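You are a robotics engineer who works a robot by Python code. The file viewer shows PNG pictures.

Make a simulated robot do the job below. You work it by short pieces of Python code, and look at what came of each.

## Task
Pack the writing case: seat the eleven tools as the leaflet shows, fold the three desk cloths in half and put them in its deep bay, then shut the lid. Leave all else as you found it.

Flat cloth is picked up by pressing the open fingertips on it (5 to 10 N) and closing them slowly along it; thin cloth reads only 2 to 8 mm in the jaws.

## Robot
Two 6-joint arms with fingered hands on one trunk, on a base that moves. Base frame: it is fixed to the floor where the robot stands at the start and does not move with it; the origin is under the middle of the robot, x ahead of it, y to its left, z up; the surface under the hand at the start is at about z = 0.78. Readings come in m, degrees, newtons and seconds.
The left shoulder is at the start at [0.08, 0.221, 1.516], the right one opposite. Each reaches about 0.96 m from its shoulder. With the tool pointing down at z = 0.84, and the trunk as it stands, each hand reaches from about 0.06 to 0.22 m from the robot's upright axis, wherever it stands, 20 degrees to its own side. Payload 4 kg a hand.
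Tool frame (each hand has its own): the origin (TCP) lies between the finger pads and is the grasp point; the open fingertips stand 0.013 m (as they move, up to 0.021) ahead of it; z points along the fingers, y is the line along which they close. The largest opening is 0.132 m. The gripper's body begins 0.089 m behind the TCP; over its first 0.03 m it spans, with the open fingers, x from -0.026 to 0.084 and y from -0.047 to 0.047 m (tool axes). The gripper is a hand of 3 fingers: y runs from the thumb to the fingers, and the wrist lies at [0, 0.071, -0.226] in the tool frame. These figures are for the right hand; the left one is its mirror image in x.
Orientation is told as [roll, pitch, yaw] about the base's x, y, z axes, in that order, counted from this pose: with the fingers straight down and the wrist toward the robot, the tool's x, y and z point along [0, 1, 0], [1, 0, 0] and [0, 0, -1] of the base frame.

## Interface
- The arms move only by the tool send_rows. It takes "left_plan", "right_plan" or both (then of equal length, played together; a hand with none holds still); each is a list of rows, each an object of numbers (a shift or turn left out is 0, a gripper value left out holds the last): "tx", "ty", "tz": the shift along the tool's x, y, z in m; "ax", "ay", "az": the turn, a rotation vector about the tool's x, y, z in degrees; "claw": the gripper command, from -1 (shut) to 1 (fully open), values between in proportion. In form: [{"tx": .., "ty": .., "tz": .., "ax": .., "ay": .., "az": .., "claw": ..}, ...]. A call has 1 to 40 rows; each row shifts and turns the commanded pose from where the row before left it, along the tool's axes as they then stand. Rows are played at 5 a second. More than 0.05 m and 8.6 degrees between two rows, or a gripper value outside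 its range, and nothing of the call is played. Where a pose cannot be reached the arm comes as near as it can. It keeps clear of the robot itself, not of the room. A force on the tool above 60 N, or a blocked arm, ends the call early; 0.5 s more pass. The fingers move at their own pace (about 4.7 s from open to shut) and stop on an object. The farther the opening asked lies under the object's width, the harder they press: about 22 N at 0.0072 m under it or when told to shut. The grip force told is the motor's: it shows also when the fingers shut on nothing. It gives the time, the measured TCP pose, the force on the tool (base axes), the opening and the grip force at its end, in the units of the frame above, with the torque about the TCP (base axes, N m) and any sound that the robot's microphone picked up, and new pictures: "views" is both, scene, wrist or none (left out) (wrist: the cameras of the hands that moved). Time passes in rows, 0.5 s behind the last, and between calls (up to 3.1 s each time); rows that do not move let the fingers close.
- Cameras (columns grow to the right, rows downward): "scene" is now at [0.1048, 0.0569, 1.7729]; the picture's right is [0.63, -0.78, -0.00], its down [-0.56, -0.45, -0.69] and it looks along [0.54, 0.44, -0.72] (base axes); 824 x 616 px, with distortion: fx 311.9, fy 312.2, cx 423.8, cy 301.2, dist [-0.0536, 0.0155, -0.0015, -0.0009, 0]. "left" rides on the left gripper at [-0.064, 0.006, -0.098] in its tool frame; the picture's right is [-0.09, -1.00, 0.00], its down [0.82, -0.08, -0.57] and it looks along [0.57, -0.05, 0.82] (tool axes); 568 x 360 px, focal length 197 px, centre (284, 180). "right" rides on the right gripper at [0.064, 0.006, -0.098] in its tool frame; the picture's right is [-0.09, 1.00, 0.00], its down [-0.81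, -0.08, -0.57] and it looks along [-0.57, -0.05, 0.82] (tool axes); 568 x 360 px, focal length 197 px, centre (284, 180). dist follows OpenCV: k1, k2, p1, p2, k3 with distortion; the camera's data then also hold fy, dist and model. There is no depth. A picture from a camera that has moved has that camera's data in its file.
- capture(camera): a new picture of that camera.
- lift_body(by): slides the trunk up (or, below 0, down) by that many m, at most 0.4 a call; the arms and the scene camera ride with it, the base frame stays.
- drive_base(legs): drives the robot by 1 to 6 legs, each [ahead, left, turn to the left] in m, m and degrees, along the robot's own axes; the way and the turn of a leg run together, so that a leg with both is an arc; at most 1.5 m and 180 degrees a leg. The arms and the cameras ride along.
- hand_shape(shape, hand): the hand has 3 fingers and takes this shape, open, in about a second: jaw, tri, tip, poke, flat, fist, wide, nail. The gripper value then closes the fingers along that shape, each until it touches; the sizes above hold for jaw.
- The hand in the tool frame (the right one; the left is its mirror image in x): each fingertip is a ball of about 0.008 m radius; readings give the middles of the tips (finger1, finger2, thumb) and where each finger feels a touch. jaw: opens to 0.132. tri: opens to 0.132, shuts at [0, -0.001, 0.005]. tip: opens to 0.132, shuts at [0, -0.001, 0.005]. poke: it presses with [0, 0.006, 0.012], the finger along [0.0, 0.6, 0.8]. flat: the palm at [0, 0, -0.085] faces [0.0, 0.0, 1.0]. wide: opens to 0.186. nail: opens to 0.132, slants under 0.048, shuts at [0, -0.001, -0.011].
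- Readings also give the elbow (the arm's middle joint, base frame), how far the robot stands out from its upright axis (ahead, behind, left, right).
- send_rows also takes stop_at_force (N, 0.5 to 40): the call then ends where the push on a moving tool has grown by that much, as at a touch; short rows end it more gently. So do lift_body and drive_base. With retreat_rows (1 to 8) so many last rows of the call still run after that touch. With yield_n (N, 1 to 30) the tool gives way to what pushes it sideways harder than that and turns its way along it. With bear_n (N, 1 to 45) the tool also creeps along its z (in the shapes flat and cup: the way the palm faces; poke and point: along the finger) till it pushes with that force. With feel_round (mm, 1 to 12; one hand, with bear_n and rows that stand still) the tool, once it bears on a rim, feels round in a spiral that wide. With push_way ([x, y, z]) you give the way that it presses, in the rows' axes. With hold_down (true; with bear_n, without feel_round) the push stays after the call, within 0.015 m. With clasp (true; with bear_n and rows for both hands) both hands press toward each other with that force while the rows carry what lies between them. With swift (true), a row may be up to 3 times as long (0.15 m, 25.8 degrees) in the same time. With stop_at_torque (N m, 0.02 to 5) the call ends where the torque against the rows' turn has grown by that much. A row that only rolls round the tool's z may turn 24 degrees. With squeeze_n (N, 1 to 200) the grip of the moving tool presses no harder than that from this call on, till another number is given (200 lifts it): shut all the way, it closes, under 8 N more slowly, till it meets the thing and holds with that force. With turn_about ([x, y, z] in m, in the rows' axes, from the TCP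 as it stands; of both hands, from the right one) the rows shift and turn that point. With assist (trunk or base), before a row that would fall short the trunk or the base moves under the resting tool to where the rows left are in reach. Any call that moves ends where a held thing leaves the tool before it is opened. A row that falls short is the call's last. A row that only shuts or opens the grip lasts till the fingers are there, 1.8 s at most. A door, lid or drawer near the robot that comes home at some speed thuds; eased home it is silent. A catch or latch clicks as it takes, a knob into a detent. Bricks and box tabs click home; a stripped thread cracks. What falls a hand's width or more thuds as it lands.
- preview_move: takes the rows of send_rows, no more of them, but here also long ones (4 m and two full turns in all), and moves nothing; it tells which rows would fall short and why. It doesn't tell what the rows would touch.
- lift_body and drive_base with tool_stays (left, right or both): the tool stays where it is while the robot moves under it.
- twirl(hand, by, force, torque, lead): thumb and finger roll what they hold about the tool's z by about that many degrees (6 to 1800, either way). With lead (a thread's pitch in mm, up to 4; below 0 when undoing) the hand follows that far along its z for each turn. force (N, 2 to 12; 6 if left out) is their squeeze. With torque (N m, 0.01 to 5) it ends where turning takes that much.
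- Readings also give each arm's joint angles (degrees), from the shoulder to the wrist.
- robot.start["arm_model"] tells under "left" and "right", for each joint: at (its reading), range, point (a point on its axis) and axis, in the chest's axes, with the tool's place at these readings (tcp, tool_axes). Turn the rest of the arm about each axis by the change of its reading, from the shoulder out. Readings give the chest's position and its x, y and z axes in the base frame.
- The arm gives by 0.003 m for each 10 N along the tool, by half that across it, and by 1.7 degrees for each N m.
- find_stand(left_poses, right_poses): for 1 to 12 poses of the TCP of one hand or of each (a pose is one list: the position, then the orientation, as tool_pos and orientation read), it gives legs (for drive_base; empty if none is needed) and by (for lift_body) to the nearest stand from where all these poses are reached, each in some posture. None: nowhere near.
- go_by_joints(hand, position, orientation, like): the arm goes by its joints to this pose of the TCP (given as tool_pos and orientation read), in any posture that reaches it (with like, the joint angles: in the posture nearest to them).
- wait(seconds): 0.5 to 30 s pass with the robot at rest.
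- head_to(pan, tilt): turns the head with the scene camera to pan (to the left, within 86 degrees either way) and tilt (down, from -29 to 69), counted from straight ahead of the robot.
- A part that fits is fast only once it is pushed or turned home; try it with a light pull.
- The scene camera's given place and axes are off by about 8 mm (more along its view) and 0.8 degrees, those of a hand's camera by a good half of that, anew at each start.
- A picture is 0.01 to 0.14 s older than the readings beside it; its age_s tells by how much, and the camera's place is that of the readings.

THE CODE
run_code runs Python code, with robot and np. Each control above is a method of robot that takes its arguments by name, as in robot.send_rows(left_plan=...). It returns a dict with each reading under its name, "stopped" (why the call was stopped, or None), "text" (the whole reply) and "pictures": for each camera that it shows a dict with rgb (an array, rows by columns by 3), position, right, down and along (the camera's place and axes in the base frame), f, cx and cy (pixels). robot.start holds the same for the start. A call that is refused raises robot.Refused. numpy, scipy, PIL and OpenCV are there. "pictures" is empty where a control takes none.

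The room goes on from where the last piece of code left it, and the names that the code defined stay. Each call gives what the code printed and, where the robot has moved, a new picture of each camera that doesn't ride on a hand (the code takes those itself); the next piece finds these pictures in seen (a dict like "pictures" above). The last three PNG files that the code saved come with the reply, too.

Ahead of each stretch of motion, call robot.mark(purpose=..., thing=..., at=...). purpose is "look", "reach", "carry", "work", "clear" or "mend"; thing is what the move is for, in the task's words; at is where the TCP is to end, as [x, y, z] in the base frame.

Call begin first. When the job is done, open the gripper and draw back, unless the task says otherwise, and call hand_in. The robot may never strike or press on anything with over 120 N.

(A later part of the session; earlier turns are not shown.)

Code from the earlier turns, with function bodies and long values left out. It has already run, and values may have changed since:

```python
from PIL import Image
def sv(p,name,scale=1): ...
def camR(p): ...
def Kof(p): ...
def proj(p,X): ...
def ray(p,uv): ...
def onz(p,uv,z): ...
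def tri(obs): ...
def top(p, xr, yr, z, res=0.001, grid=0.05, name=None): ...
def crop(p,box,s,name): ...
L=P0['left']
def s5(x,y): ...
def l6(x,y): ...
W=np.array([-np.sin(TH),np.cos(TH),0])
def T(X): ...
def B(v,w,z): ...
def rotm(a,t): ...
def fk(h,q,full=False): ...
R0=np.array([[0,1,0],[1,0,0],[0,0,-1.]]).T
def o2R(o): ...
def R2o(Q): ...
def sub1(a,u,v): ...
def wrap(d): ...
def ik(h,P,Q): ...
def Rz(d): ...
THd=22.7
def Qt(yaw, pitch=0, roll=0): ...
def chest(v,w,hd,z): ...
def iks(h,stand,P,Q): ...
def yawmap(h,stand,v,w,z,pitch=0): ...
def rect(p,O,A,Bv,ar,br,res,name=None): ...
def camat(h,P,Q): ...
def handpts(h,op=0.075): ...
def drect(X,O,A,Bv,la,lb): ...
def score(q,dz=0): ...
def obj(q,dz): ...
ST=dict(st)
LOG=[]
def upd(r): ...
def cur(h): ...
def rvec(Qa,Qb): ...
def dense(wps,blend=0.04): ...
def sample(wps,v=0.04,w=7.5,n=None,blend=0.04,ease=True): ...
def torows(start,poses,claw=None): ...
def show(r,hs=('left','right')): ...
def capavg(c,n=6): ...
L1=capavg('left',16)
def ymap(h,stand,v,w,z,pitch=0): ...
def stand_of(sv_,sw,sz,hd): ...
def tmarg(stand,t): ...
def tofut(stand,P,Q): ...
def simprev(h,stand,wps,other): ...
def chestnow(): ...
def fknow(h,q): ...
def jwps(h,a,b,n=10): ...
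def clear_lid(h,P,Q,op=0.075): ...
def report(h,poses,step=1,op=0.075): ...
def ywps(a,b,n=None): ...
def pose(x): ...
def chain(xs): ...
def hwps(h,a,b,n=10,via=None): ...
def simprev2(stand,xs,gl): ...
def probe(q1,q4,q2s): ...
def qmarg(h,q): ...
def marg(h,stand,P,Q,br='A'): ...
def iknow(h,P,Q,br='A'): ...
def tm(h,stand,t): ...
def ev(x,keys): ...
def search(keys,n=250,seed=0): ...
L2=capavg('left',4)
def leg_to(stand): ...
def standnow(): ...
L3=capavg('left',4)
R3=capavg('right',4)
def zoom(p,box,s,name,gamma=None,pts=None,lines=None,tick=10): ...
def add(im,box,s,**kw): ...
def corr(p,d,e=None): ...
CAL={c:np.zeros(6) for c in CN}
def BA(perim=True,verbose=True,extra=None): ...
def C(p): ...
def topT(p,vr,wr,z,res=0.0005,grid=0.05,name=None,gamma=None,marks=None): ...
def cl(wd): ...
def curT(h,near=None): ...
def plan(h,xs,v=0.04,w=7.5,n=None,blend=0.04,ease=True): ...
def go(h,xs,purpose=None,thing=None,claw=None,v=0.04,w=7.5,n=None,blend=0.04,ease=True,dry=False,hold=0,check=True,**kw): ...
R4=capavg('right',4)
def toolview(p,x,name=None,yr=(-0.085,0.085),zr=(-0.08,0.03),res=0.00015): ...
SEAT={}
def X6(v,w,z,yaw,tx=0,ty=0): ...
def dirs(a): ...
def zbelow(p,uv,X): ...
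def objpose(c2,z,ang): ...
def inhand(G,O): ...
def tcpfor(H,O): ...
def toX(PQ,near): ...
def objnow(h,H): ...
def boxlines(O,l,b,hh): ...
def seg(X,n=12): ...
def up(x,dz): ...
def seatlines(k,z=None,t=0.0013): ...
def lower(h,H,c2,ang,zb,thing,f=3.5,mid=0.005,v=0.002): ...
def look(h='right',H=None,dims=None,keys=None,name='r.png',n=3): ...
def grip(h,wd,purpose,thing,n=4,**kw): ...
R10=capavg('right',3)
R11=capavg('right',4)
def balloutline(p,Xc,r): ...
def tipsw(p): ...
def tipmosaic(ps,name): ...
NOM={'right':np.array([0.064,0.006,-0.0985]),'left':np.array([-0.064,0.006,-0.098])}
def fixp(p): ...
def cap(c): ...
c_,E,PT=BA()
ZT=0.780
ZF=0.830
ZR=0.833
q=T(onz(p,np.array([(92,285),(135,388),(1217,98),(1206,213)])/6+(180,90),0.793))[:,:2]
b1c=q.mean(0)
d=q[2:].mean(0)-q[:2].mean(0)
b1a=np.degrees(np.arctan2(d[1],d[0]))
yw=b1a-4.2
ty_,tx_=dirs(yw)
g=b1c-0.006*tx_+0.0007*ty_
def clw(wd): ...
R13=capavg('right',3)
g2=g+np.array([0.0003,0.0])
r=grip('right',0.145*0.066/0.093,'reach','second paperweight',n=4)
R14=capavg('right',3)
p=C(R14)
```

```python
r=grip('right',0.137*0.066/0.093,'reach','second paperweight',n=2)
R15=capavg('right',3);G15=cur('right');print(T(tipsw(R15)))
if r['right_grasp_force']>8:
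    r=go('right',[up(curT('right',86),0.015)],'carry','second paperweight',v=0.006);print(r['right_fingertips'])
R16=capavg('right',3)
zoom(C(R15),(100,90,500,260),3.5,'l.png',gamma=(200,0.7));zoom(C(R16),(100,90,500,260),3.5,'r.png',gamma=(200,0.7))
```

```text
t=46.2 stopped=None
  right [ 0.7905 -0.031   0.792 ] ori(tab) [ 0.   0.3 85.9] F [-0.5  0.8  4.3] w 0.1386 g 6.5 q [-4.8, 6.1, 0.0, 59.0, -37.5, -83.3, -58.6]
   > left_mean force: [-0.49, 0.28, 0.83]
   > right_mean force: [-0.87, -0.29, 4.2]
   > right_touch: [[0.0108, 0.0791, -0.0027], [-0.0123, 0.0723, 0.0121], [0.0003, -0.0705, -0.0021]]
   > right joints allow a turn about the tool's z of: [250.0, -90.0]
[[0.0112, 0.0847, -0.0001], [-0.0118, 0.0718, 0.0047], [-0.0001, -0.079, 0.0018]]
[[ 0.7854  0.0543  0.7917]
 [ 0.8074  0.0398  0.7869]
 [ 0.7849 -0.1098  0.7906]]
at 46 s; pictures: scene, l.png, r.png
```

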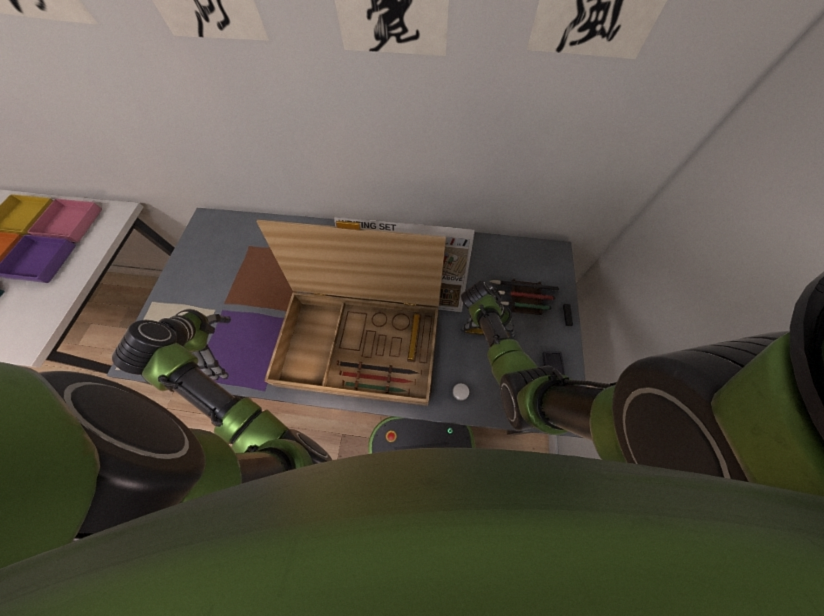

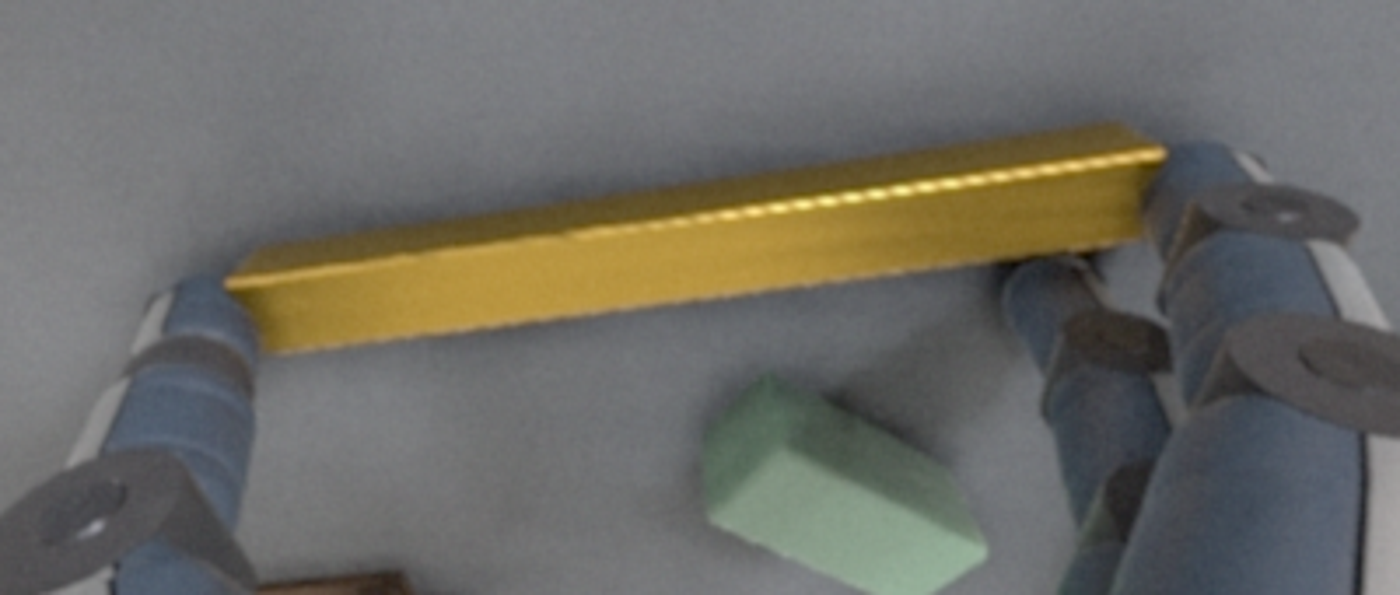

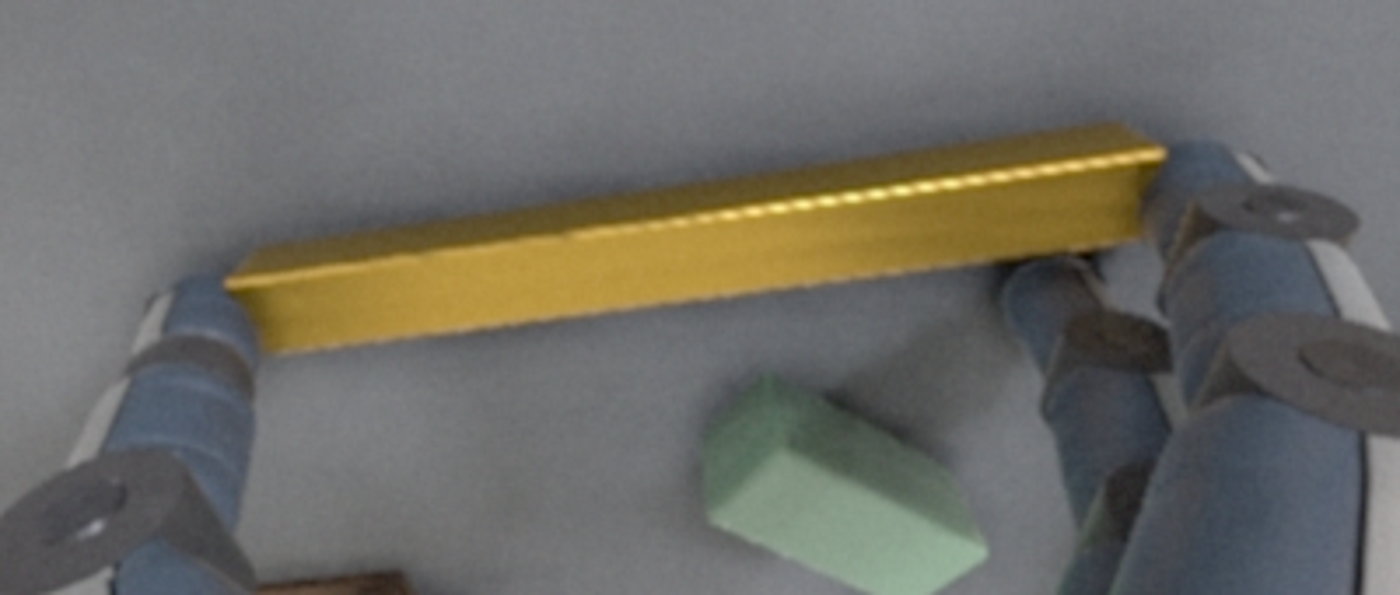

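```python
def plane_pt(p,uv,n,d):
    v=ray(p,uv);return p['position']+v*((d-p['position']@n)/(v@n))[:,None]
# rim top edges of the right wall, seen from outside (R4,R3) and inside (R8,R10,L2)
def rays_wz(p,uvs):
    o=[]
    for uv in uvs:
        v=ray(p,uv)[0];o.append((p['position']@W,p['position'][2],(v@W)/v[2]))
    return o
zoom(C(R10),(340,0,480,200),6,'r.png',gamma=(200,0.75))
zoom(C(R4),(140,0,250,200),6,'l.png',gamma=(200,0.75))
```

```text
at 46 s; pictures: r.png, l.png
```

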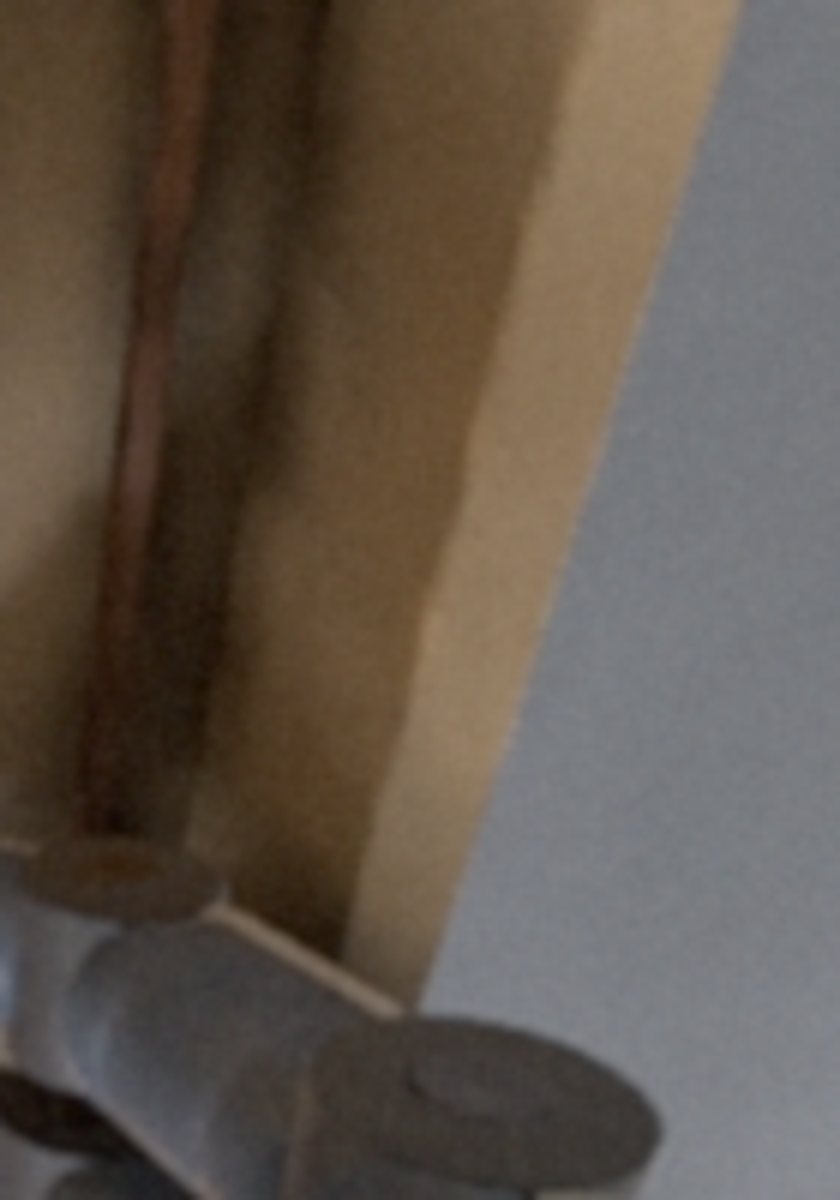

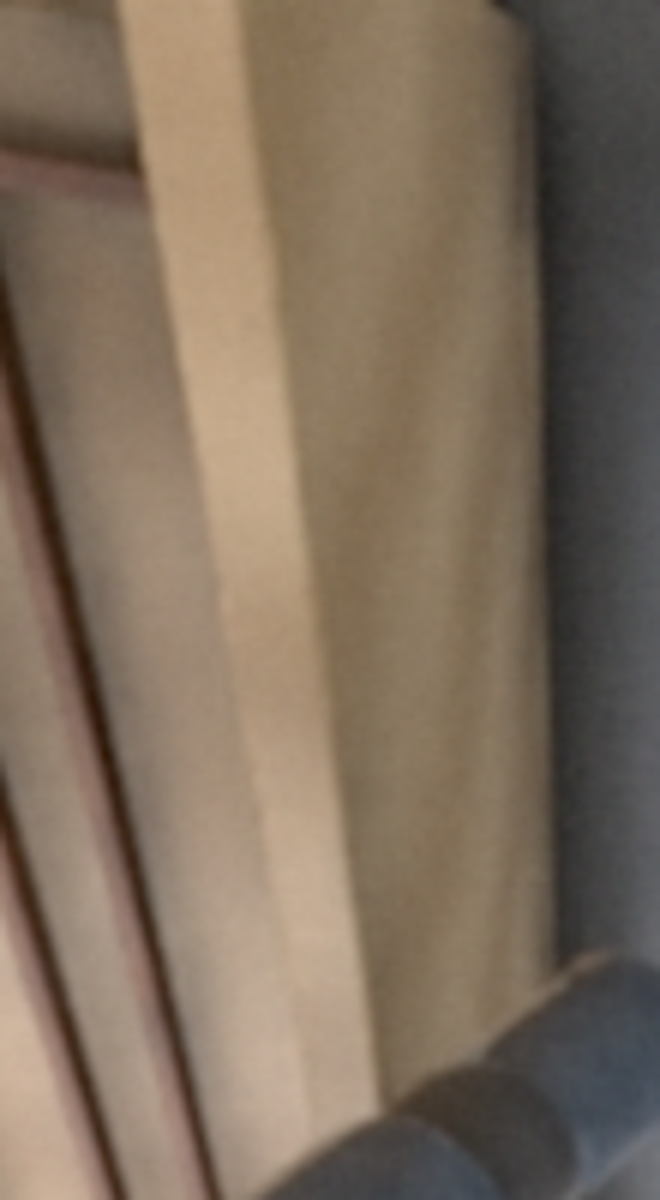

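```python
def inter(rs):
    A=np.array([[1,-s] for w0,z0,s in rs]);b=np.array([w0-s*z0 for w0,z0,s in rs]);return np.linalg.lstsq(A,b,rcond=None)[0].round(4)
a=lambda x,y:(340+x/6,y/6);b=lambda x,y:(140+x/6,y/6)
print('inner',inter(rays_wz(C(R10),[a(560,100),a(466,480),a(380,800)])+rays_wz(C('R4'),[b(135,100),b(217,560),b(288,1000)])))
print('outer',inter(rays_wz(C(R10),[a(712,100),a(595,480),a(492,800)])+rays_wz(C('R4'),[b(253,100),b(310,560),b(368,1000)])))
print('floor junction',T(onz(C(R10),[a(320,100),a(228,600),a(192,830)],ZF)),'rib',T(onz(C(R10),[a(185,100),a(140,450)],ZR)))
# back rim in R3
print('back rim inner edge',[T(onz(C('R3'),[(700/4,285/4),(400/4,390/4),(100/4,497/4)],z)) for z in (0.858,0.862)])
print('front rim',T(onz(C('L2'),[(260+70/4,20/4),(260+228/4,825/4)],0.862)),T(onz(C('L2'),[(260+1000/4,642/4)],ZF)),T(onz(C('L2'),[(260+1108/4,682/4)],0.862)))
```

```text
inner [0.1541 0.8635]
outer [0.1464 0.8635]
floor junction [[0.7874 0.1544 0.83  ]
 [0.7516 0.1549 0.83  ]
 [0.7291 0.1545 0.83  ]] rib [[0.7881 0.1652 0.833 ]
 [0.7651 0.1653 0.833 ]]
back rim inner edge [array([[0.8147, 0.1716, 0.858 ],
       [0.8141, 0.2714, 0.858 ],
       [0.8128, 0.3877, 0.858 ]]), array([[0.8146, 0.1696, 0.862 ],
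       [0.814 , 0.2678, 0.862 ],
       [0.8127, 0.3821, 0.862 ]])]
front rim [[0.5366 0.3832 0.862 ]
 [0.5361 0.1578 0.862 ]] [[0.8118 0.1502 0.83  ]] [[0.8144 0.1536 0.862 ]]
at 46 s; pictures: none, as the robot has not moved
```

```python
p=C(R15);q=T(onz(p,np.array([(228,288),(262,357),(1165,152),(1140,238)])/3.5+(100,90),0.793))[:,:2];print(q)
b1c=np.array([q[:,0].mean(),q[[0,2],1].mean()]);d=q[2:].mean(0)-q[:2].mean(0);b1a=np.degrees(np.arctan2(d[1],d[0]));print(b1c,b1a)
x=curT('right',86);x[2]=0.792
tg=(b1c[0],b1c[1]-0.0003,0.7908,b1a)
ps=[pose(x)]*2+sample([pose(x),pose(tg)],v=0.003,w=2,ease=False)+[pose(tg)]*4
cw=[clw(0.162)]*(len(ps)-4)+[clw(0.137)]*4
robot.mark(purpose='mend',thing='second paperweight',at=[float(u) for u in pose(tg)[0]])
r=upd(robot.send_rows(right_plan=torows(cur('right'),ps,cw)));show(r,('right',));print(r['right_fingertips'])
R15=capavg('right',3);G15=cur('right');print(T(tipsw(R15)))
zoom(C(R15),(100,90,500,260),3.5,'r.png',gamma=(200,0.7))
```

```text
[[ 0.778  -0.103 ]
 [ 0.793  -0.1044]
 [ 0.7778  0.0479]
 [ 0.7924  0.0477]]
[ 0.7853  -0.02755] 90.15127563399992
t=50.5 stopped=None
  right [ 0.7856 -0.0281  0.7894] ori(tab) [ 0.  -0.1 89.8] F [ 1.3 -1.7  1.4] w 0.1534 g 22.0 q [-5.6, 4.6, 0.0, 60.4, -38.3, -81.3, -60.9]
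   > left_mean force: [-0.49, 0.24, 0.82]
   > right_mean force: [1.5, -0.93, 1.43]
   > right_touch: [[0.0098, 0.0756, -0.0031], [-0.0077, 0.0758, -0.0024], [0.0002, -0.0738, -0.0047]]
   > right joints allow a turn about the tool's z of: [250.0, -80.0]
[[0.0117, 0.0824, -0.0001], [-0.0113, 0.0789, 0.001], [-0.0003, -0.0822, -0.0007]]
[[ 0.7742  0.0544  0.7896]
 [ 0.7972  0.0508  0.7885]
 [ 0.7856 -0.1103  0.79  ]]
at 51 s; pictures: scene, r.png
```

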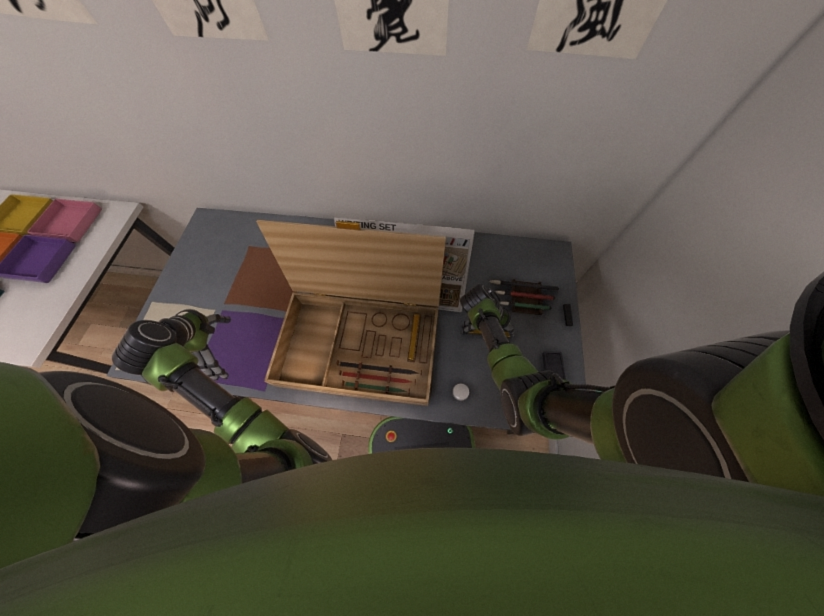

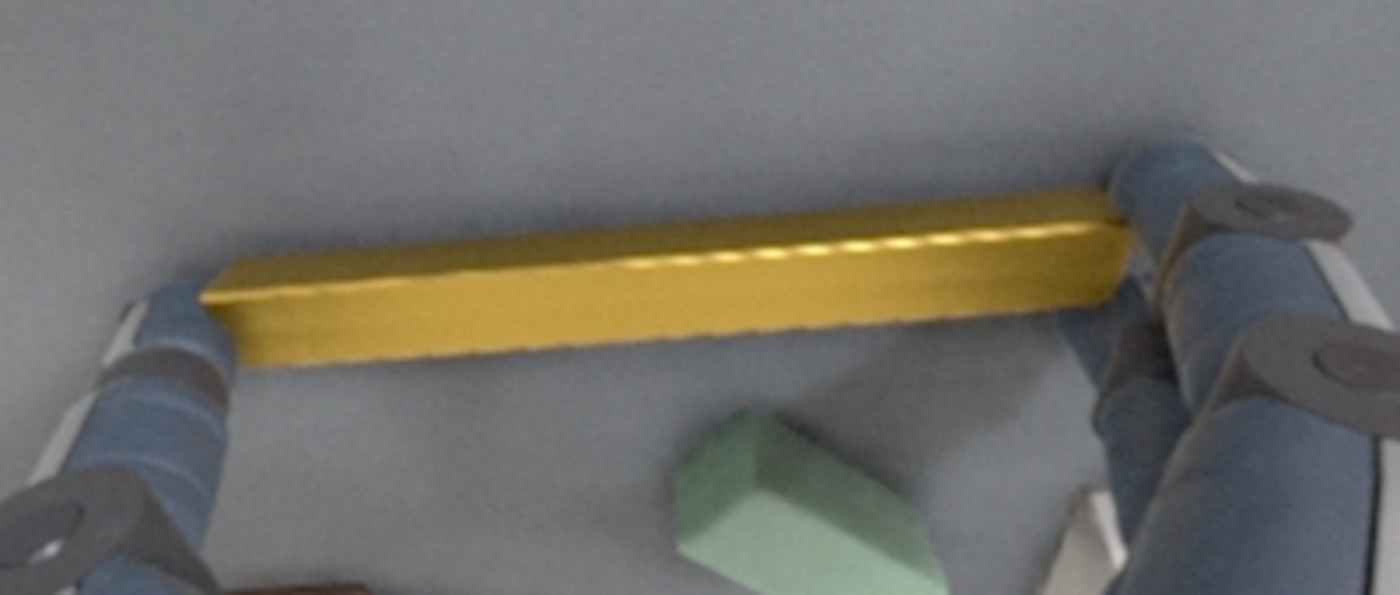

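```python
r=go('right',[up(curT('right',90),0.02)],'carry','second paperweight',v=0.007);print(r['right_fingertips'])
R16=capavg('right',3)
zoom(C(R16),(100,90,500,260),3.5,'r.png',gamma=(200,0.7))
```

```text
t=52.1 stopped=stopped in row 5 (right hand): the held thing left the tool; the commanded pose is now the measured one
  right [ 0.7851 -0.0282  0.809 ] ori(tab) [ 0.  -0.1 90. ] F [-0.7 -0.6 -0.2] w 0.1354 g 0.1 q [-5.5, 2.7, 0.0, 66.5, -37.9, -84.5, -63.8]
   > right joints allow a turn about the tool's z of: [260.0, -90.0]
   > stopped in row 5 (right hand): the held thing left the tool; the commanded pose is now the measured one
[[0.0121, 0.075, 0.0052], [-0.0126, 0.0771, 0.0038], [-0.0005, -0.0773, 0.0031]]
at 52 s; pictures: scene, r.png
```

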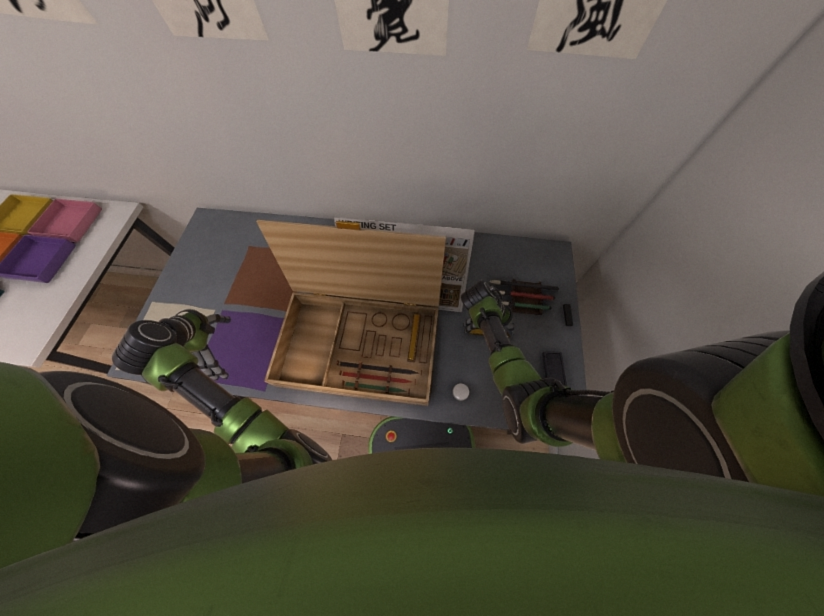

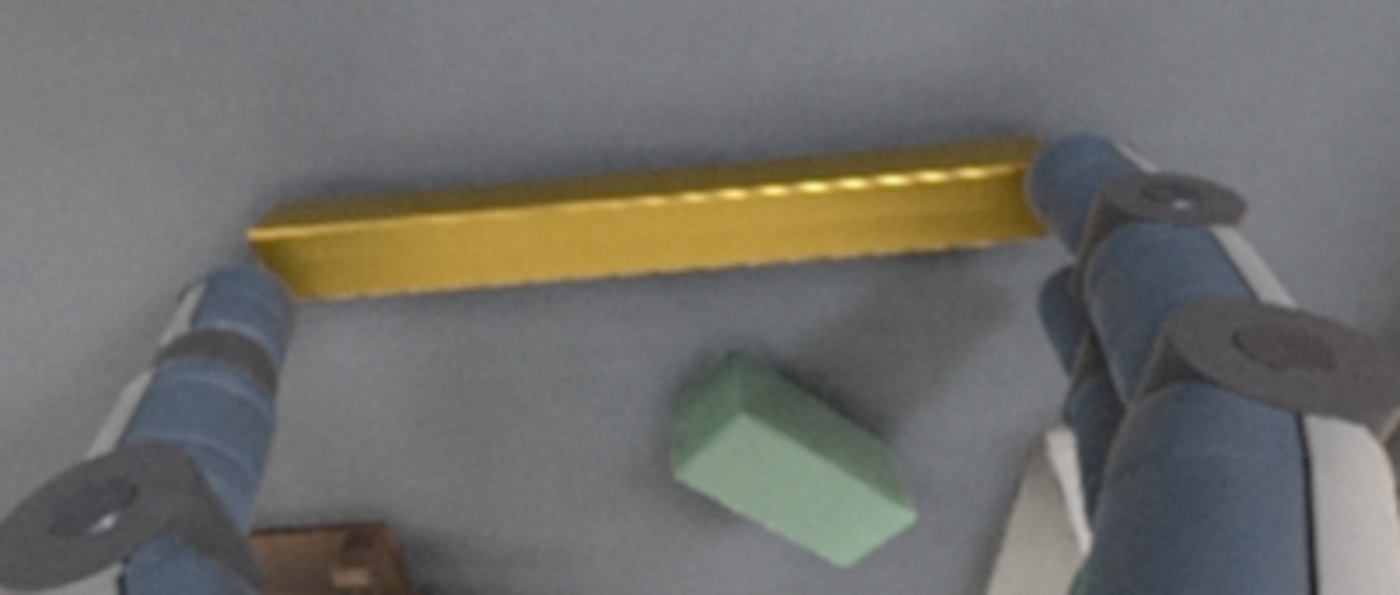

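```python
p=C(R16);q=T(onz(p,np.array([(246,232),(1040,163),(300,301),(1040,237)])/3.5+(100,90),0.793))[:,:2];print(q)
for y in (170,175,180,185):
    print(y,[ (lambda m,q:(round(m,1),q.round(0).tolist()))(*iknow('right',*pose(X6(0.785,-0.028,z,y,3)))) for z in (0.795,0.83)])
```

```text
[[ 0.7753 -0.1046]
 [ 0.775   0.0415]
 [ 0.7914 -0.1003]
 [ 0.7902  0.0449]]
170 [(np.float64(12.8), [1.0, -9.0, 0.0, 76.0, -30.0, -29.0, -137.0]), (np.float64(10.3), [1.0, -12.0, 0.0, 85.0, -26.0, -35.0, -143.0])]
175 [(np.float64(12.5), [2.0, -9.0, 0.0, 76.0, -23.0, -27.0, -148.0]), (np.float64(10.0), [2.0, -12.0, 0.0, 85.0, -19.0, -33.0, -153.0])]
180 [(np.float64(10.7), [3.0, -10.0, 0.0, 76.0, -14.0, -25.0, -161.0]), (np.float64(7.8), [3.0, -12.0, 0.0, 85.0, -11.0, -31.0, -164.0])]
185 [(np.float64(-3.4), [5.0, -10.0, 0.0, 76.0, -4.0, -24.0, -175.0]), (np.float64(-4.2), [5.0, -12.0, 0.0, 85.0, -3.0, -30.0, -176.0])]
at 52 s; pictures: none, as the robot has not moved
```

```python
robot.mark(purpose='mend',thing='second paperweight',at=[float(u) for u in B(0.7835,-0.029,0.815)])
r=upd(robot.hand_shape(shape='jaw',hand='right'))
r=go('right',[(0.785,-0.029,0.832,105),X6(0.7825,-0.03,0.83,170,2),X6(0.783,-0.03,0.818,180,2)],'mend','second paperweight',claw=cl(0.026),v=0.012,w=6)
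print(r['right_fingertips'])
R17=capavg('right',3);p=C(R17)
topT(p,(0.74,0.86),(-0.12,0.06),0.793,0.00015,0.01,'r.png',gamma=(200,0.7));zoom(p,(0,0,568,360),2,'l.png')
```

```text
t=56.8 stopped=None
  right [ 0.7839 -0.0305  0.8181] ori(tab) [  0.1   2.  179.9] F [ 0.5 -0.7  0.4] w 0.0258 g 0.0 q [4.2, -12.2, 0.0, 82.8, -10.6, -29.3, -165.1]
   > right joints allow a turn about the tool's z of: [350.0, 0.0]
[[0.0118, 0.0208, 0.0047], [-0.012, 0.0214, 0.0053], [-0.0007, -0.0218, 0.0039]]
at 57 s; pictures: scene, r.png, l.png
```

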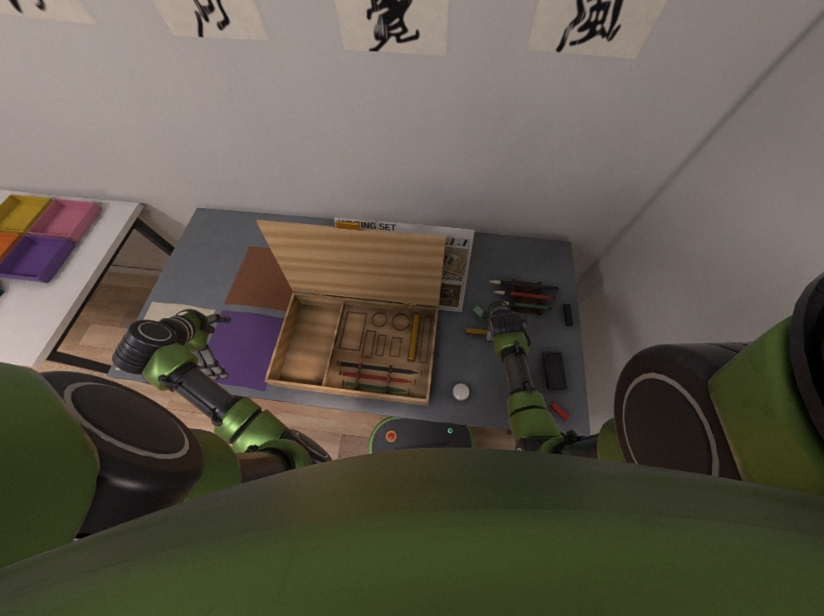

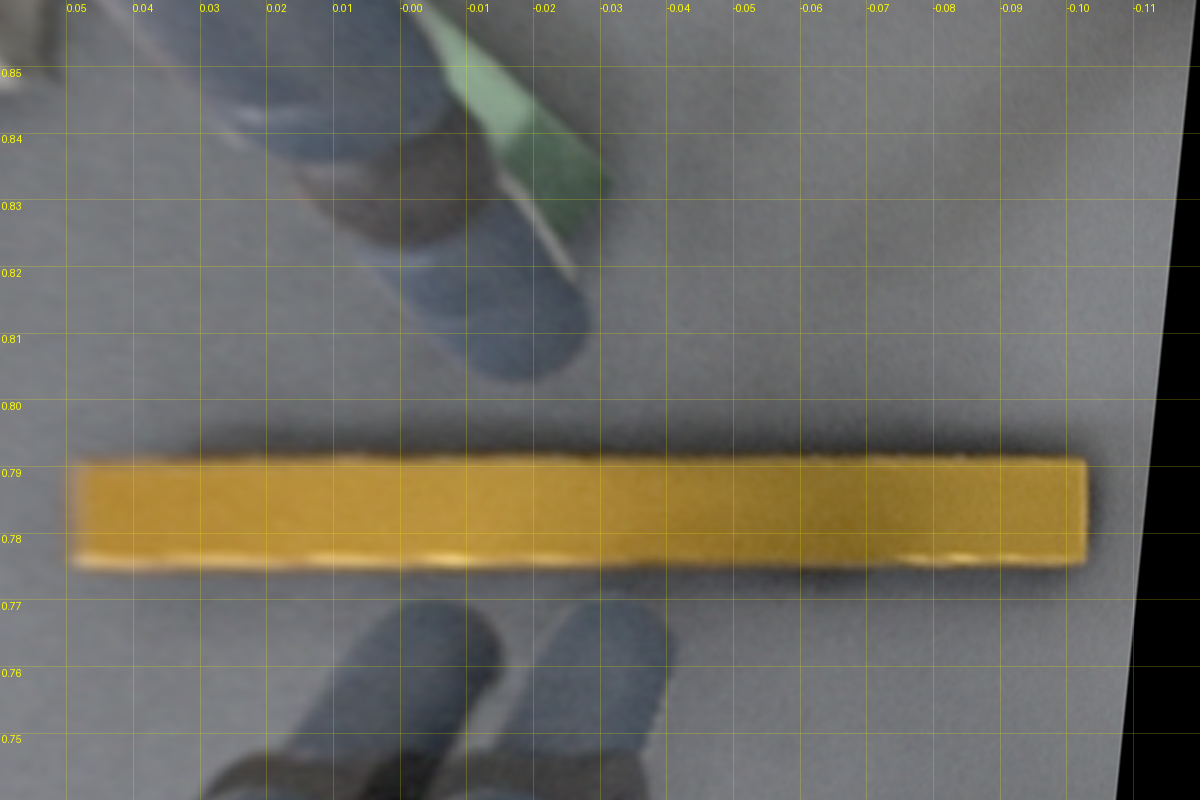

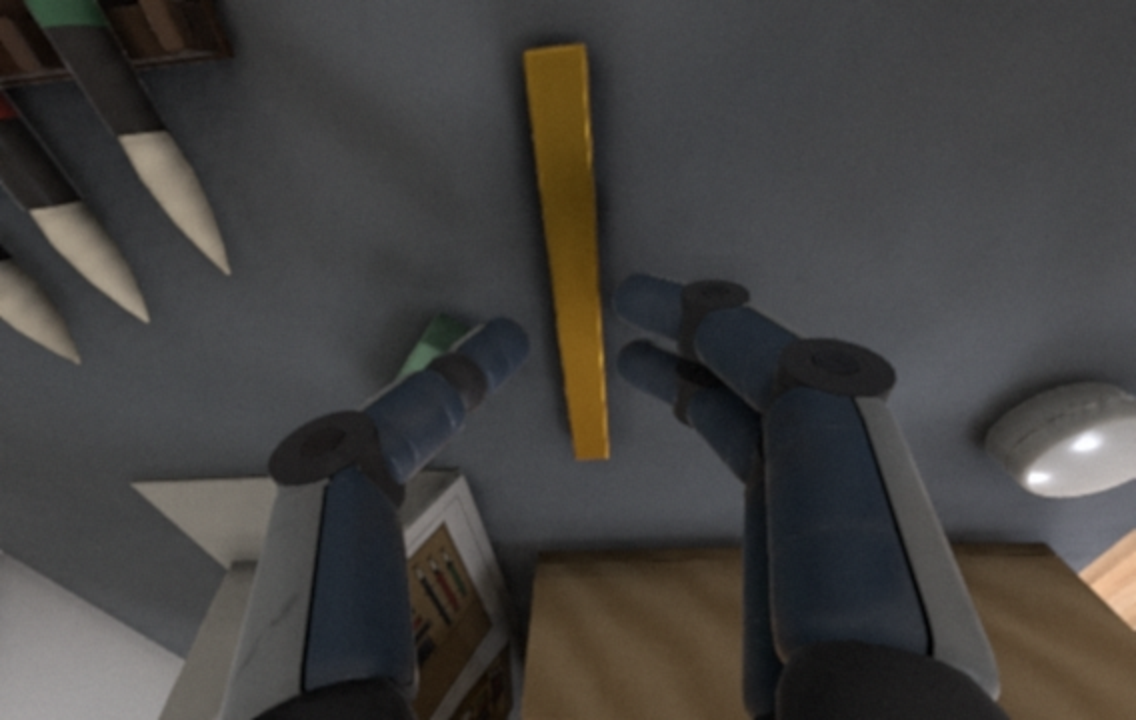

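```python
xg=X6(0.7828,-0.0285,0.7955,180.1,2)
r=go('right',[xg],'reach','second paperweight',v=0.007,stop_at_force=6)
r=grip('right',0,'reach','second paperweight',n=3)
R18=capavg('right',3);G18=cur('right');p=C(R18)
topT(p,(0.74,0.83),(-0.12,0.06),0.793,0.00015,0.01,'r.png',gamma=(200,0.7))
```

```text
t=58.2 stopped=None
  right [ 0.7826 -0.0278  0.7954] ori(tab) [   0.1    1.9 -179.7] F [-0.5 -1.   1.2] w 0.0258 g 0.0 q [3.7, -10.5, 0.0, 77.1, -12.1, -25.4, -163.4]
   > right_touch: [-, [-0.0108, 0.0203, 0.0147], -]
   > right joints allow a turn about the tool's z of: [0.0, 0.0]
t=59.8 stopped=None
  right [ 0.7826 -0.0277  0.7949] ori(tab) [   0.1    1.9 -179.7] F [ 0.   0.  -0.3] w 0.0128 g 21.7 q [3.7, -10.5, 0.0, 77.0, -12.1, -25.2, -163.3]
   > left_mean force: [-0.39, 0.31, 0.84]
   > right_mean force: [-0.36, -0.54, 0.45]
   > right_touch: [[0.0118, 0.0093, 0.0053], [-0.0121, 0.0092, 0.0059], [0.0001, -0.0073, 0.0024]]
   > right joints allow a turn about the tool's z of: [0.0, 0.0]
[[0.0119, 0.0137, 0.0054], [-0.0125, 0.0151, 0.0048], [0.0005, -0.0135, 0.003]]
at 60 s; pictures: scene, r.png
```

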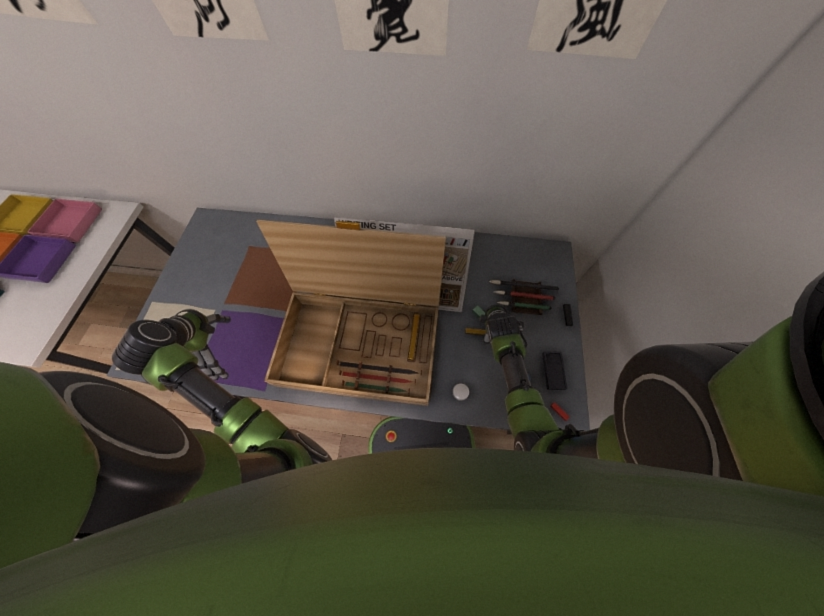

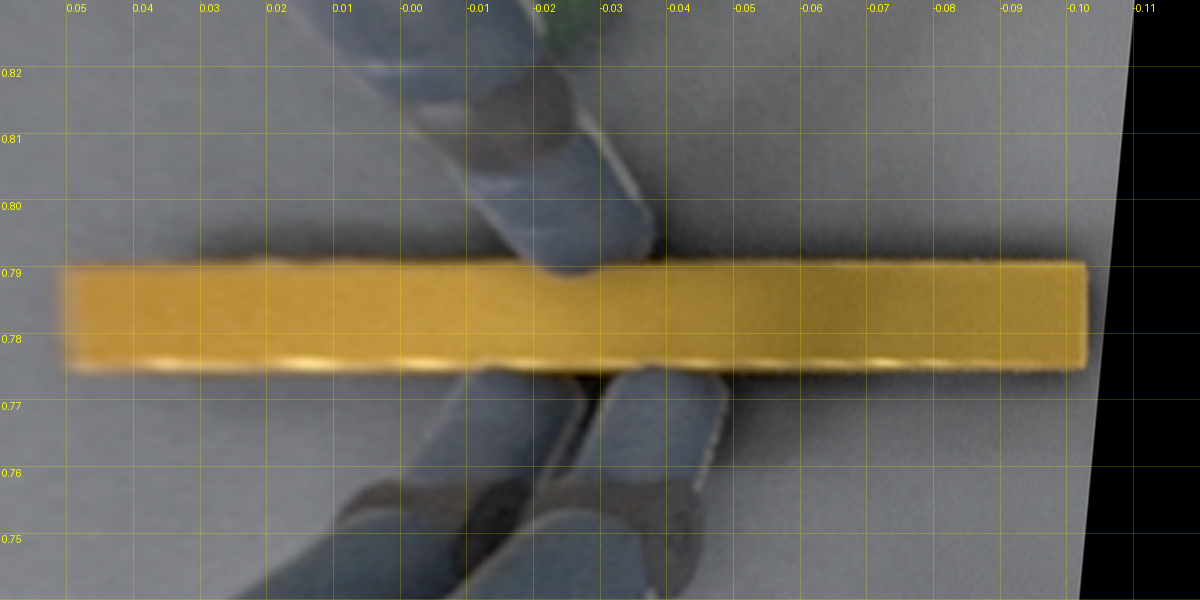

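```python
H=inhand(G18,objpose((0.7826,-0.0281),ZT,90.1));print(H[0])
SEAT['bR'].update(v=0.725,w=0.1762,l=0.1555,b=0.0214)
xt=toX(tcpfor(H,objpose((0.725,0.1762),0.869,0)),90);print(xt)
x=curT('right',180)
r=go('right',[up(x,0.02)],'carry','second paperweight',v=0.01)
if not r['stopped'] and r['right_grasp_force']>15:
    m=(x+xt)/2;m[0]=0.745;m[1]=0.03;m[2]=0.895;m[3]=135;e=xt.copy();e[2]=0.897;e[1]-=0.02;e[3]+=4
    r=go('right',[(x[0]-0.005,x[1],0.86,175,*x[4:]),m,e,xt],v=0.022,w=6,blend=0.03)
R19=look('right',H,(.15,.016,.014))
```

```text
[0.00040219 0.00054291 0.01489091]
[ 0.72542834  0.17615257  0.8839     90.19679241  0.09341975 -1.90033478]
t=61.0 stopped=None
  right [ 0.782  -0.0277  0.8151] ori(tab) [   0.1    1.9 -179.7] F [-0.3 -0.8 -3.7] w 0.0128 g 22.7 q [3.7, -12.2, 0.0, 82.3, -10.8, -28.8, -164.8]
   > right_touch: [[0.0118, 0.0087, 0.0044], [-0.0118, 0.0087, 0.0046], [0.0007, -0.007, 0.0029]]
   > right joints allow a turn about the tool's z of: [350.0, 0.0]
t=65.1 stopped=None
  right [0.7249 0.1762 0.8849] ori(tab) [ 0.   1.9 90.2] F [ 0.1 -0.4 -2.8] w 0.0122 g 22.0 q [-36.5, 8.9, 0.0, 72.0, -28.8, -111.7, -45.3]
   > right_touch: [[0.0118, 0.0094, 0.0049], [-0.0116, 0.0088, 0.005], [-0.0003, -0.0063, 0.0025]]
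   > right joints allow a turn about the tool's z of: [10.0, -120.0]
at 65 s; pictures: scene, r.png
```

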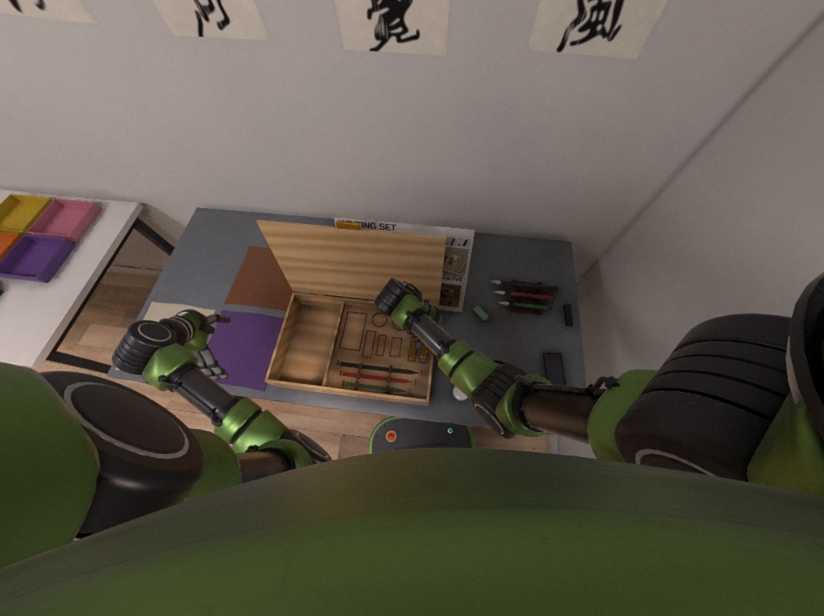

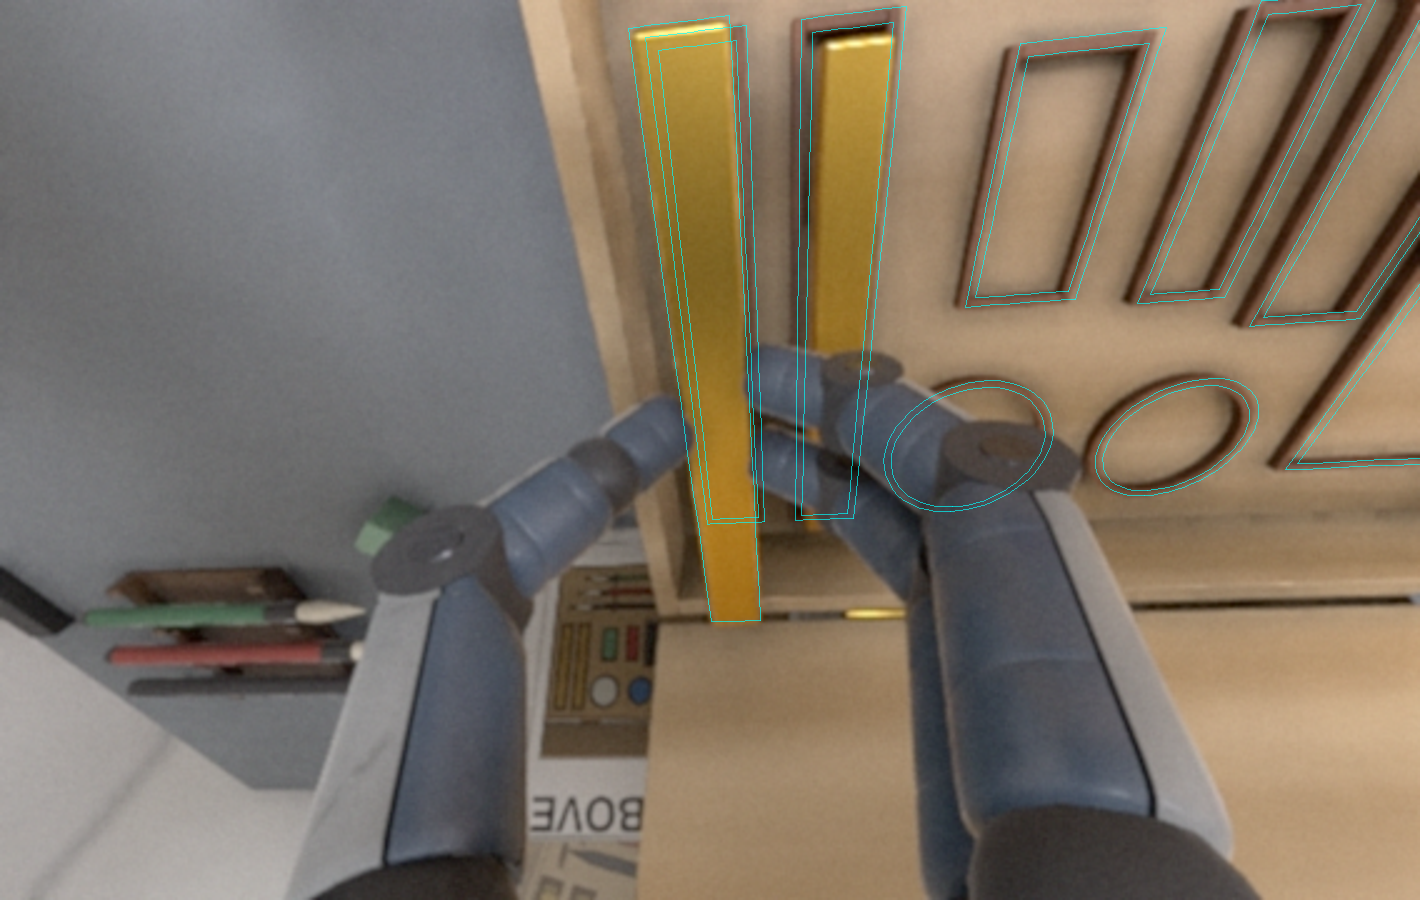

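```python
O=objnow('right',H);print(T(O[0]),R2o(Rz(-THd)@O[1]@R0))
p=C(R19)
a=topT(p,(0.635,0.815),(0.15,0.295),ZR,0.00016,0.01,None,gamma=(200,0.7),marks=[T(a) for k in('bL','bR','gn','wh') for a in seatlines(k)])
b=topT(p,(0.635,0.815),(0.15,0.20),O[0][2]+0.014,0.00016,0.01,None,gamma=(200,0.7),marks=[T(boxlines(O,.15,.016,.014)[0])])
I=Image.new('RGB',(a.width+b.width,a.height));I.paste(a,(0,0));I.paste(b,(a.width,0));I.save('r.png')
```

```text
[0.7245 0.1762 0.87  ] [ 0.00034598 -0.09994442  0.00331522]
at 65 s; pictures: r.png
```

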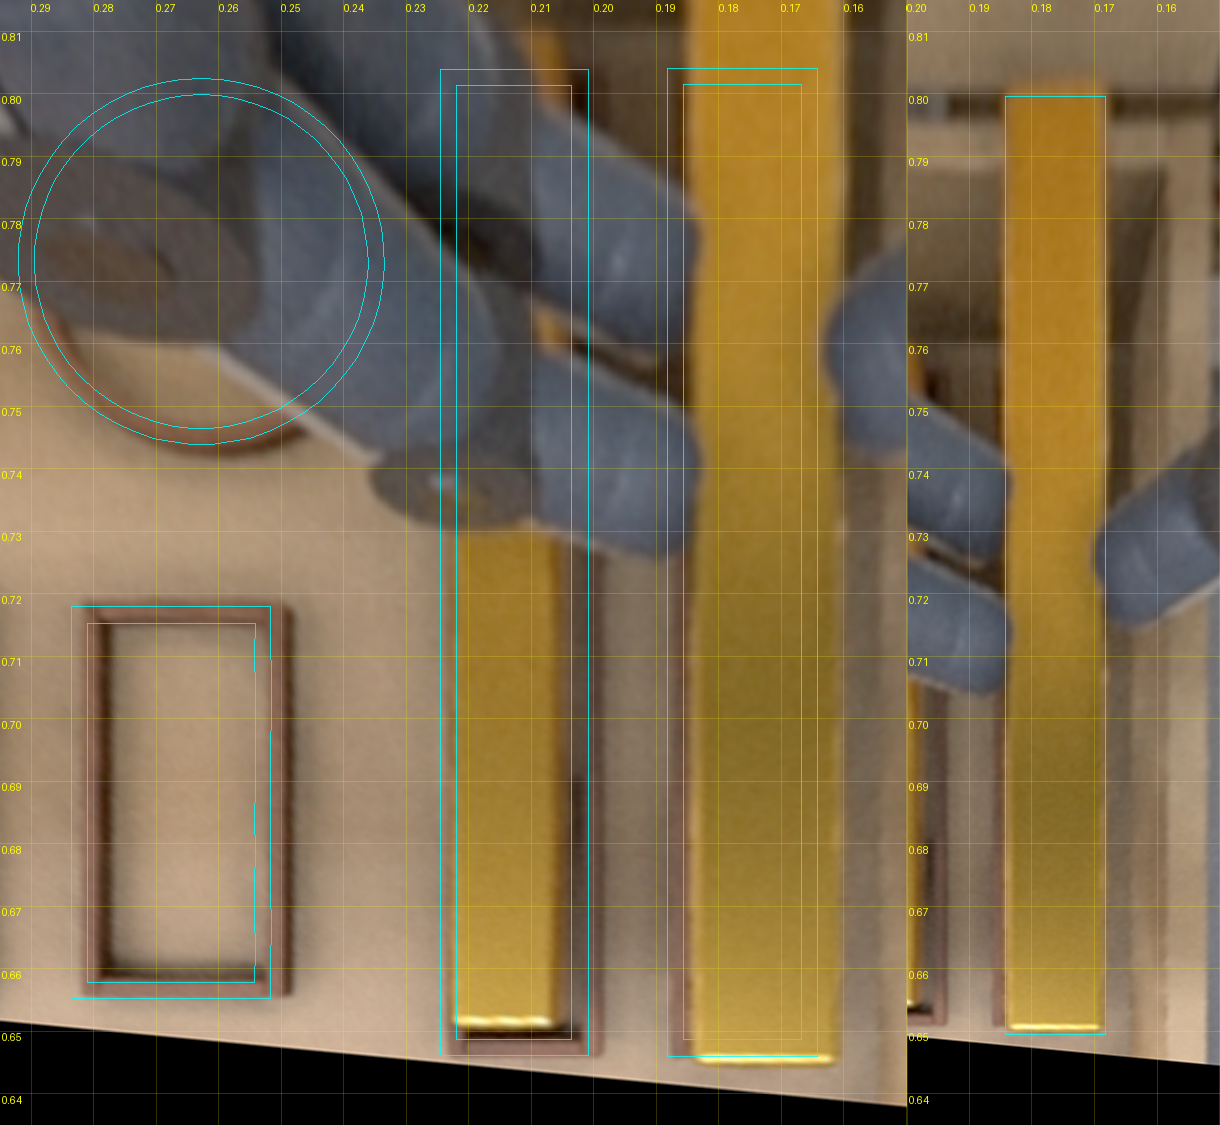

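```python
xt=toX(tcpfor(H,objpose((0.7246,0.1760),0.861,0.1)),90)
r=go('right',[xt],'carry','second paperweight',v=0.003,ease=False,stop_at_force=4)
O=objnow('right',H);print(T(O[0]),R2o(Rz(-THd)@O[1]@R0))
R20=capavg('right',3);p=C(R20)
a=topT(p,(0.635,0.815),(0.15,0.295),ZR,0.00016,0.01,None,gamma=(200,0.7),marks=[T(a) for k in('bL','bR','gn','wh') for a in seatlines(k)])
b=topT(p,(0.635,0.815),(0.15,0.20),O[0][2]+0.0145,0.00016,0.01,None,gamma=(200,0.7),marks=[T(boxlines(O,.15,.016,.014)[0])])
I=Image.new('RGB',(a.width+b.width,a.height));I.paste(a,(0,0));I.paste(b,(a.width,0));I.save('r.png')
```

```text
t=66.3 stopped=None
  right [0.7257 0.1763 0.876 ] ori(tab) [ 0.1  1.9 90.1] F [-0.2 -0.4 -2.7] w 0.0122 g 22.3 q [-36.4, 9.5, 0.0, 69.7, -28.4, -110.3, -44.5]
   > right_touch: [[0.0119, 0.009, 0.0044], [-0.0112, 0.0094, 0.004], [0.0003, -0.0067, 0.0029]]
   > right joints allow a turn about the tool's z of: [10.0, -120.0]
[0.7252 0.1764 0.8611] [ 0.   0.  -0.1]
at 66 s; pictures: scene, r.png
```

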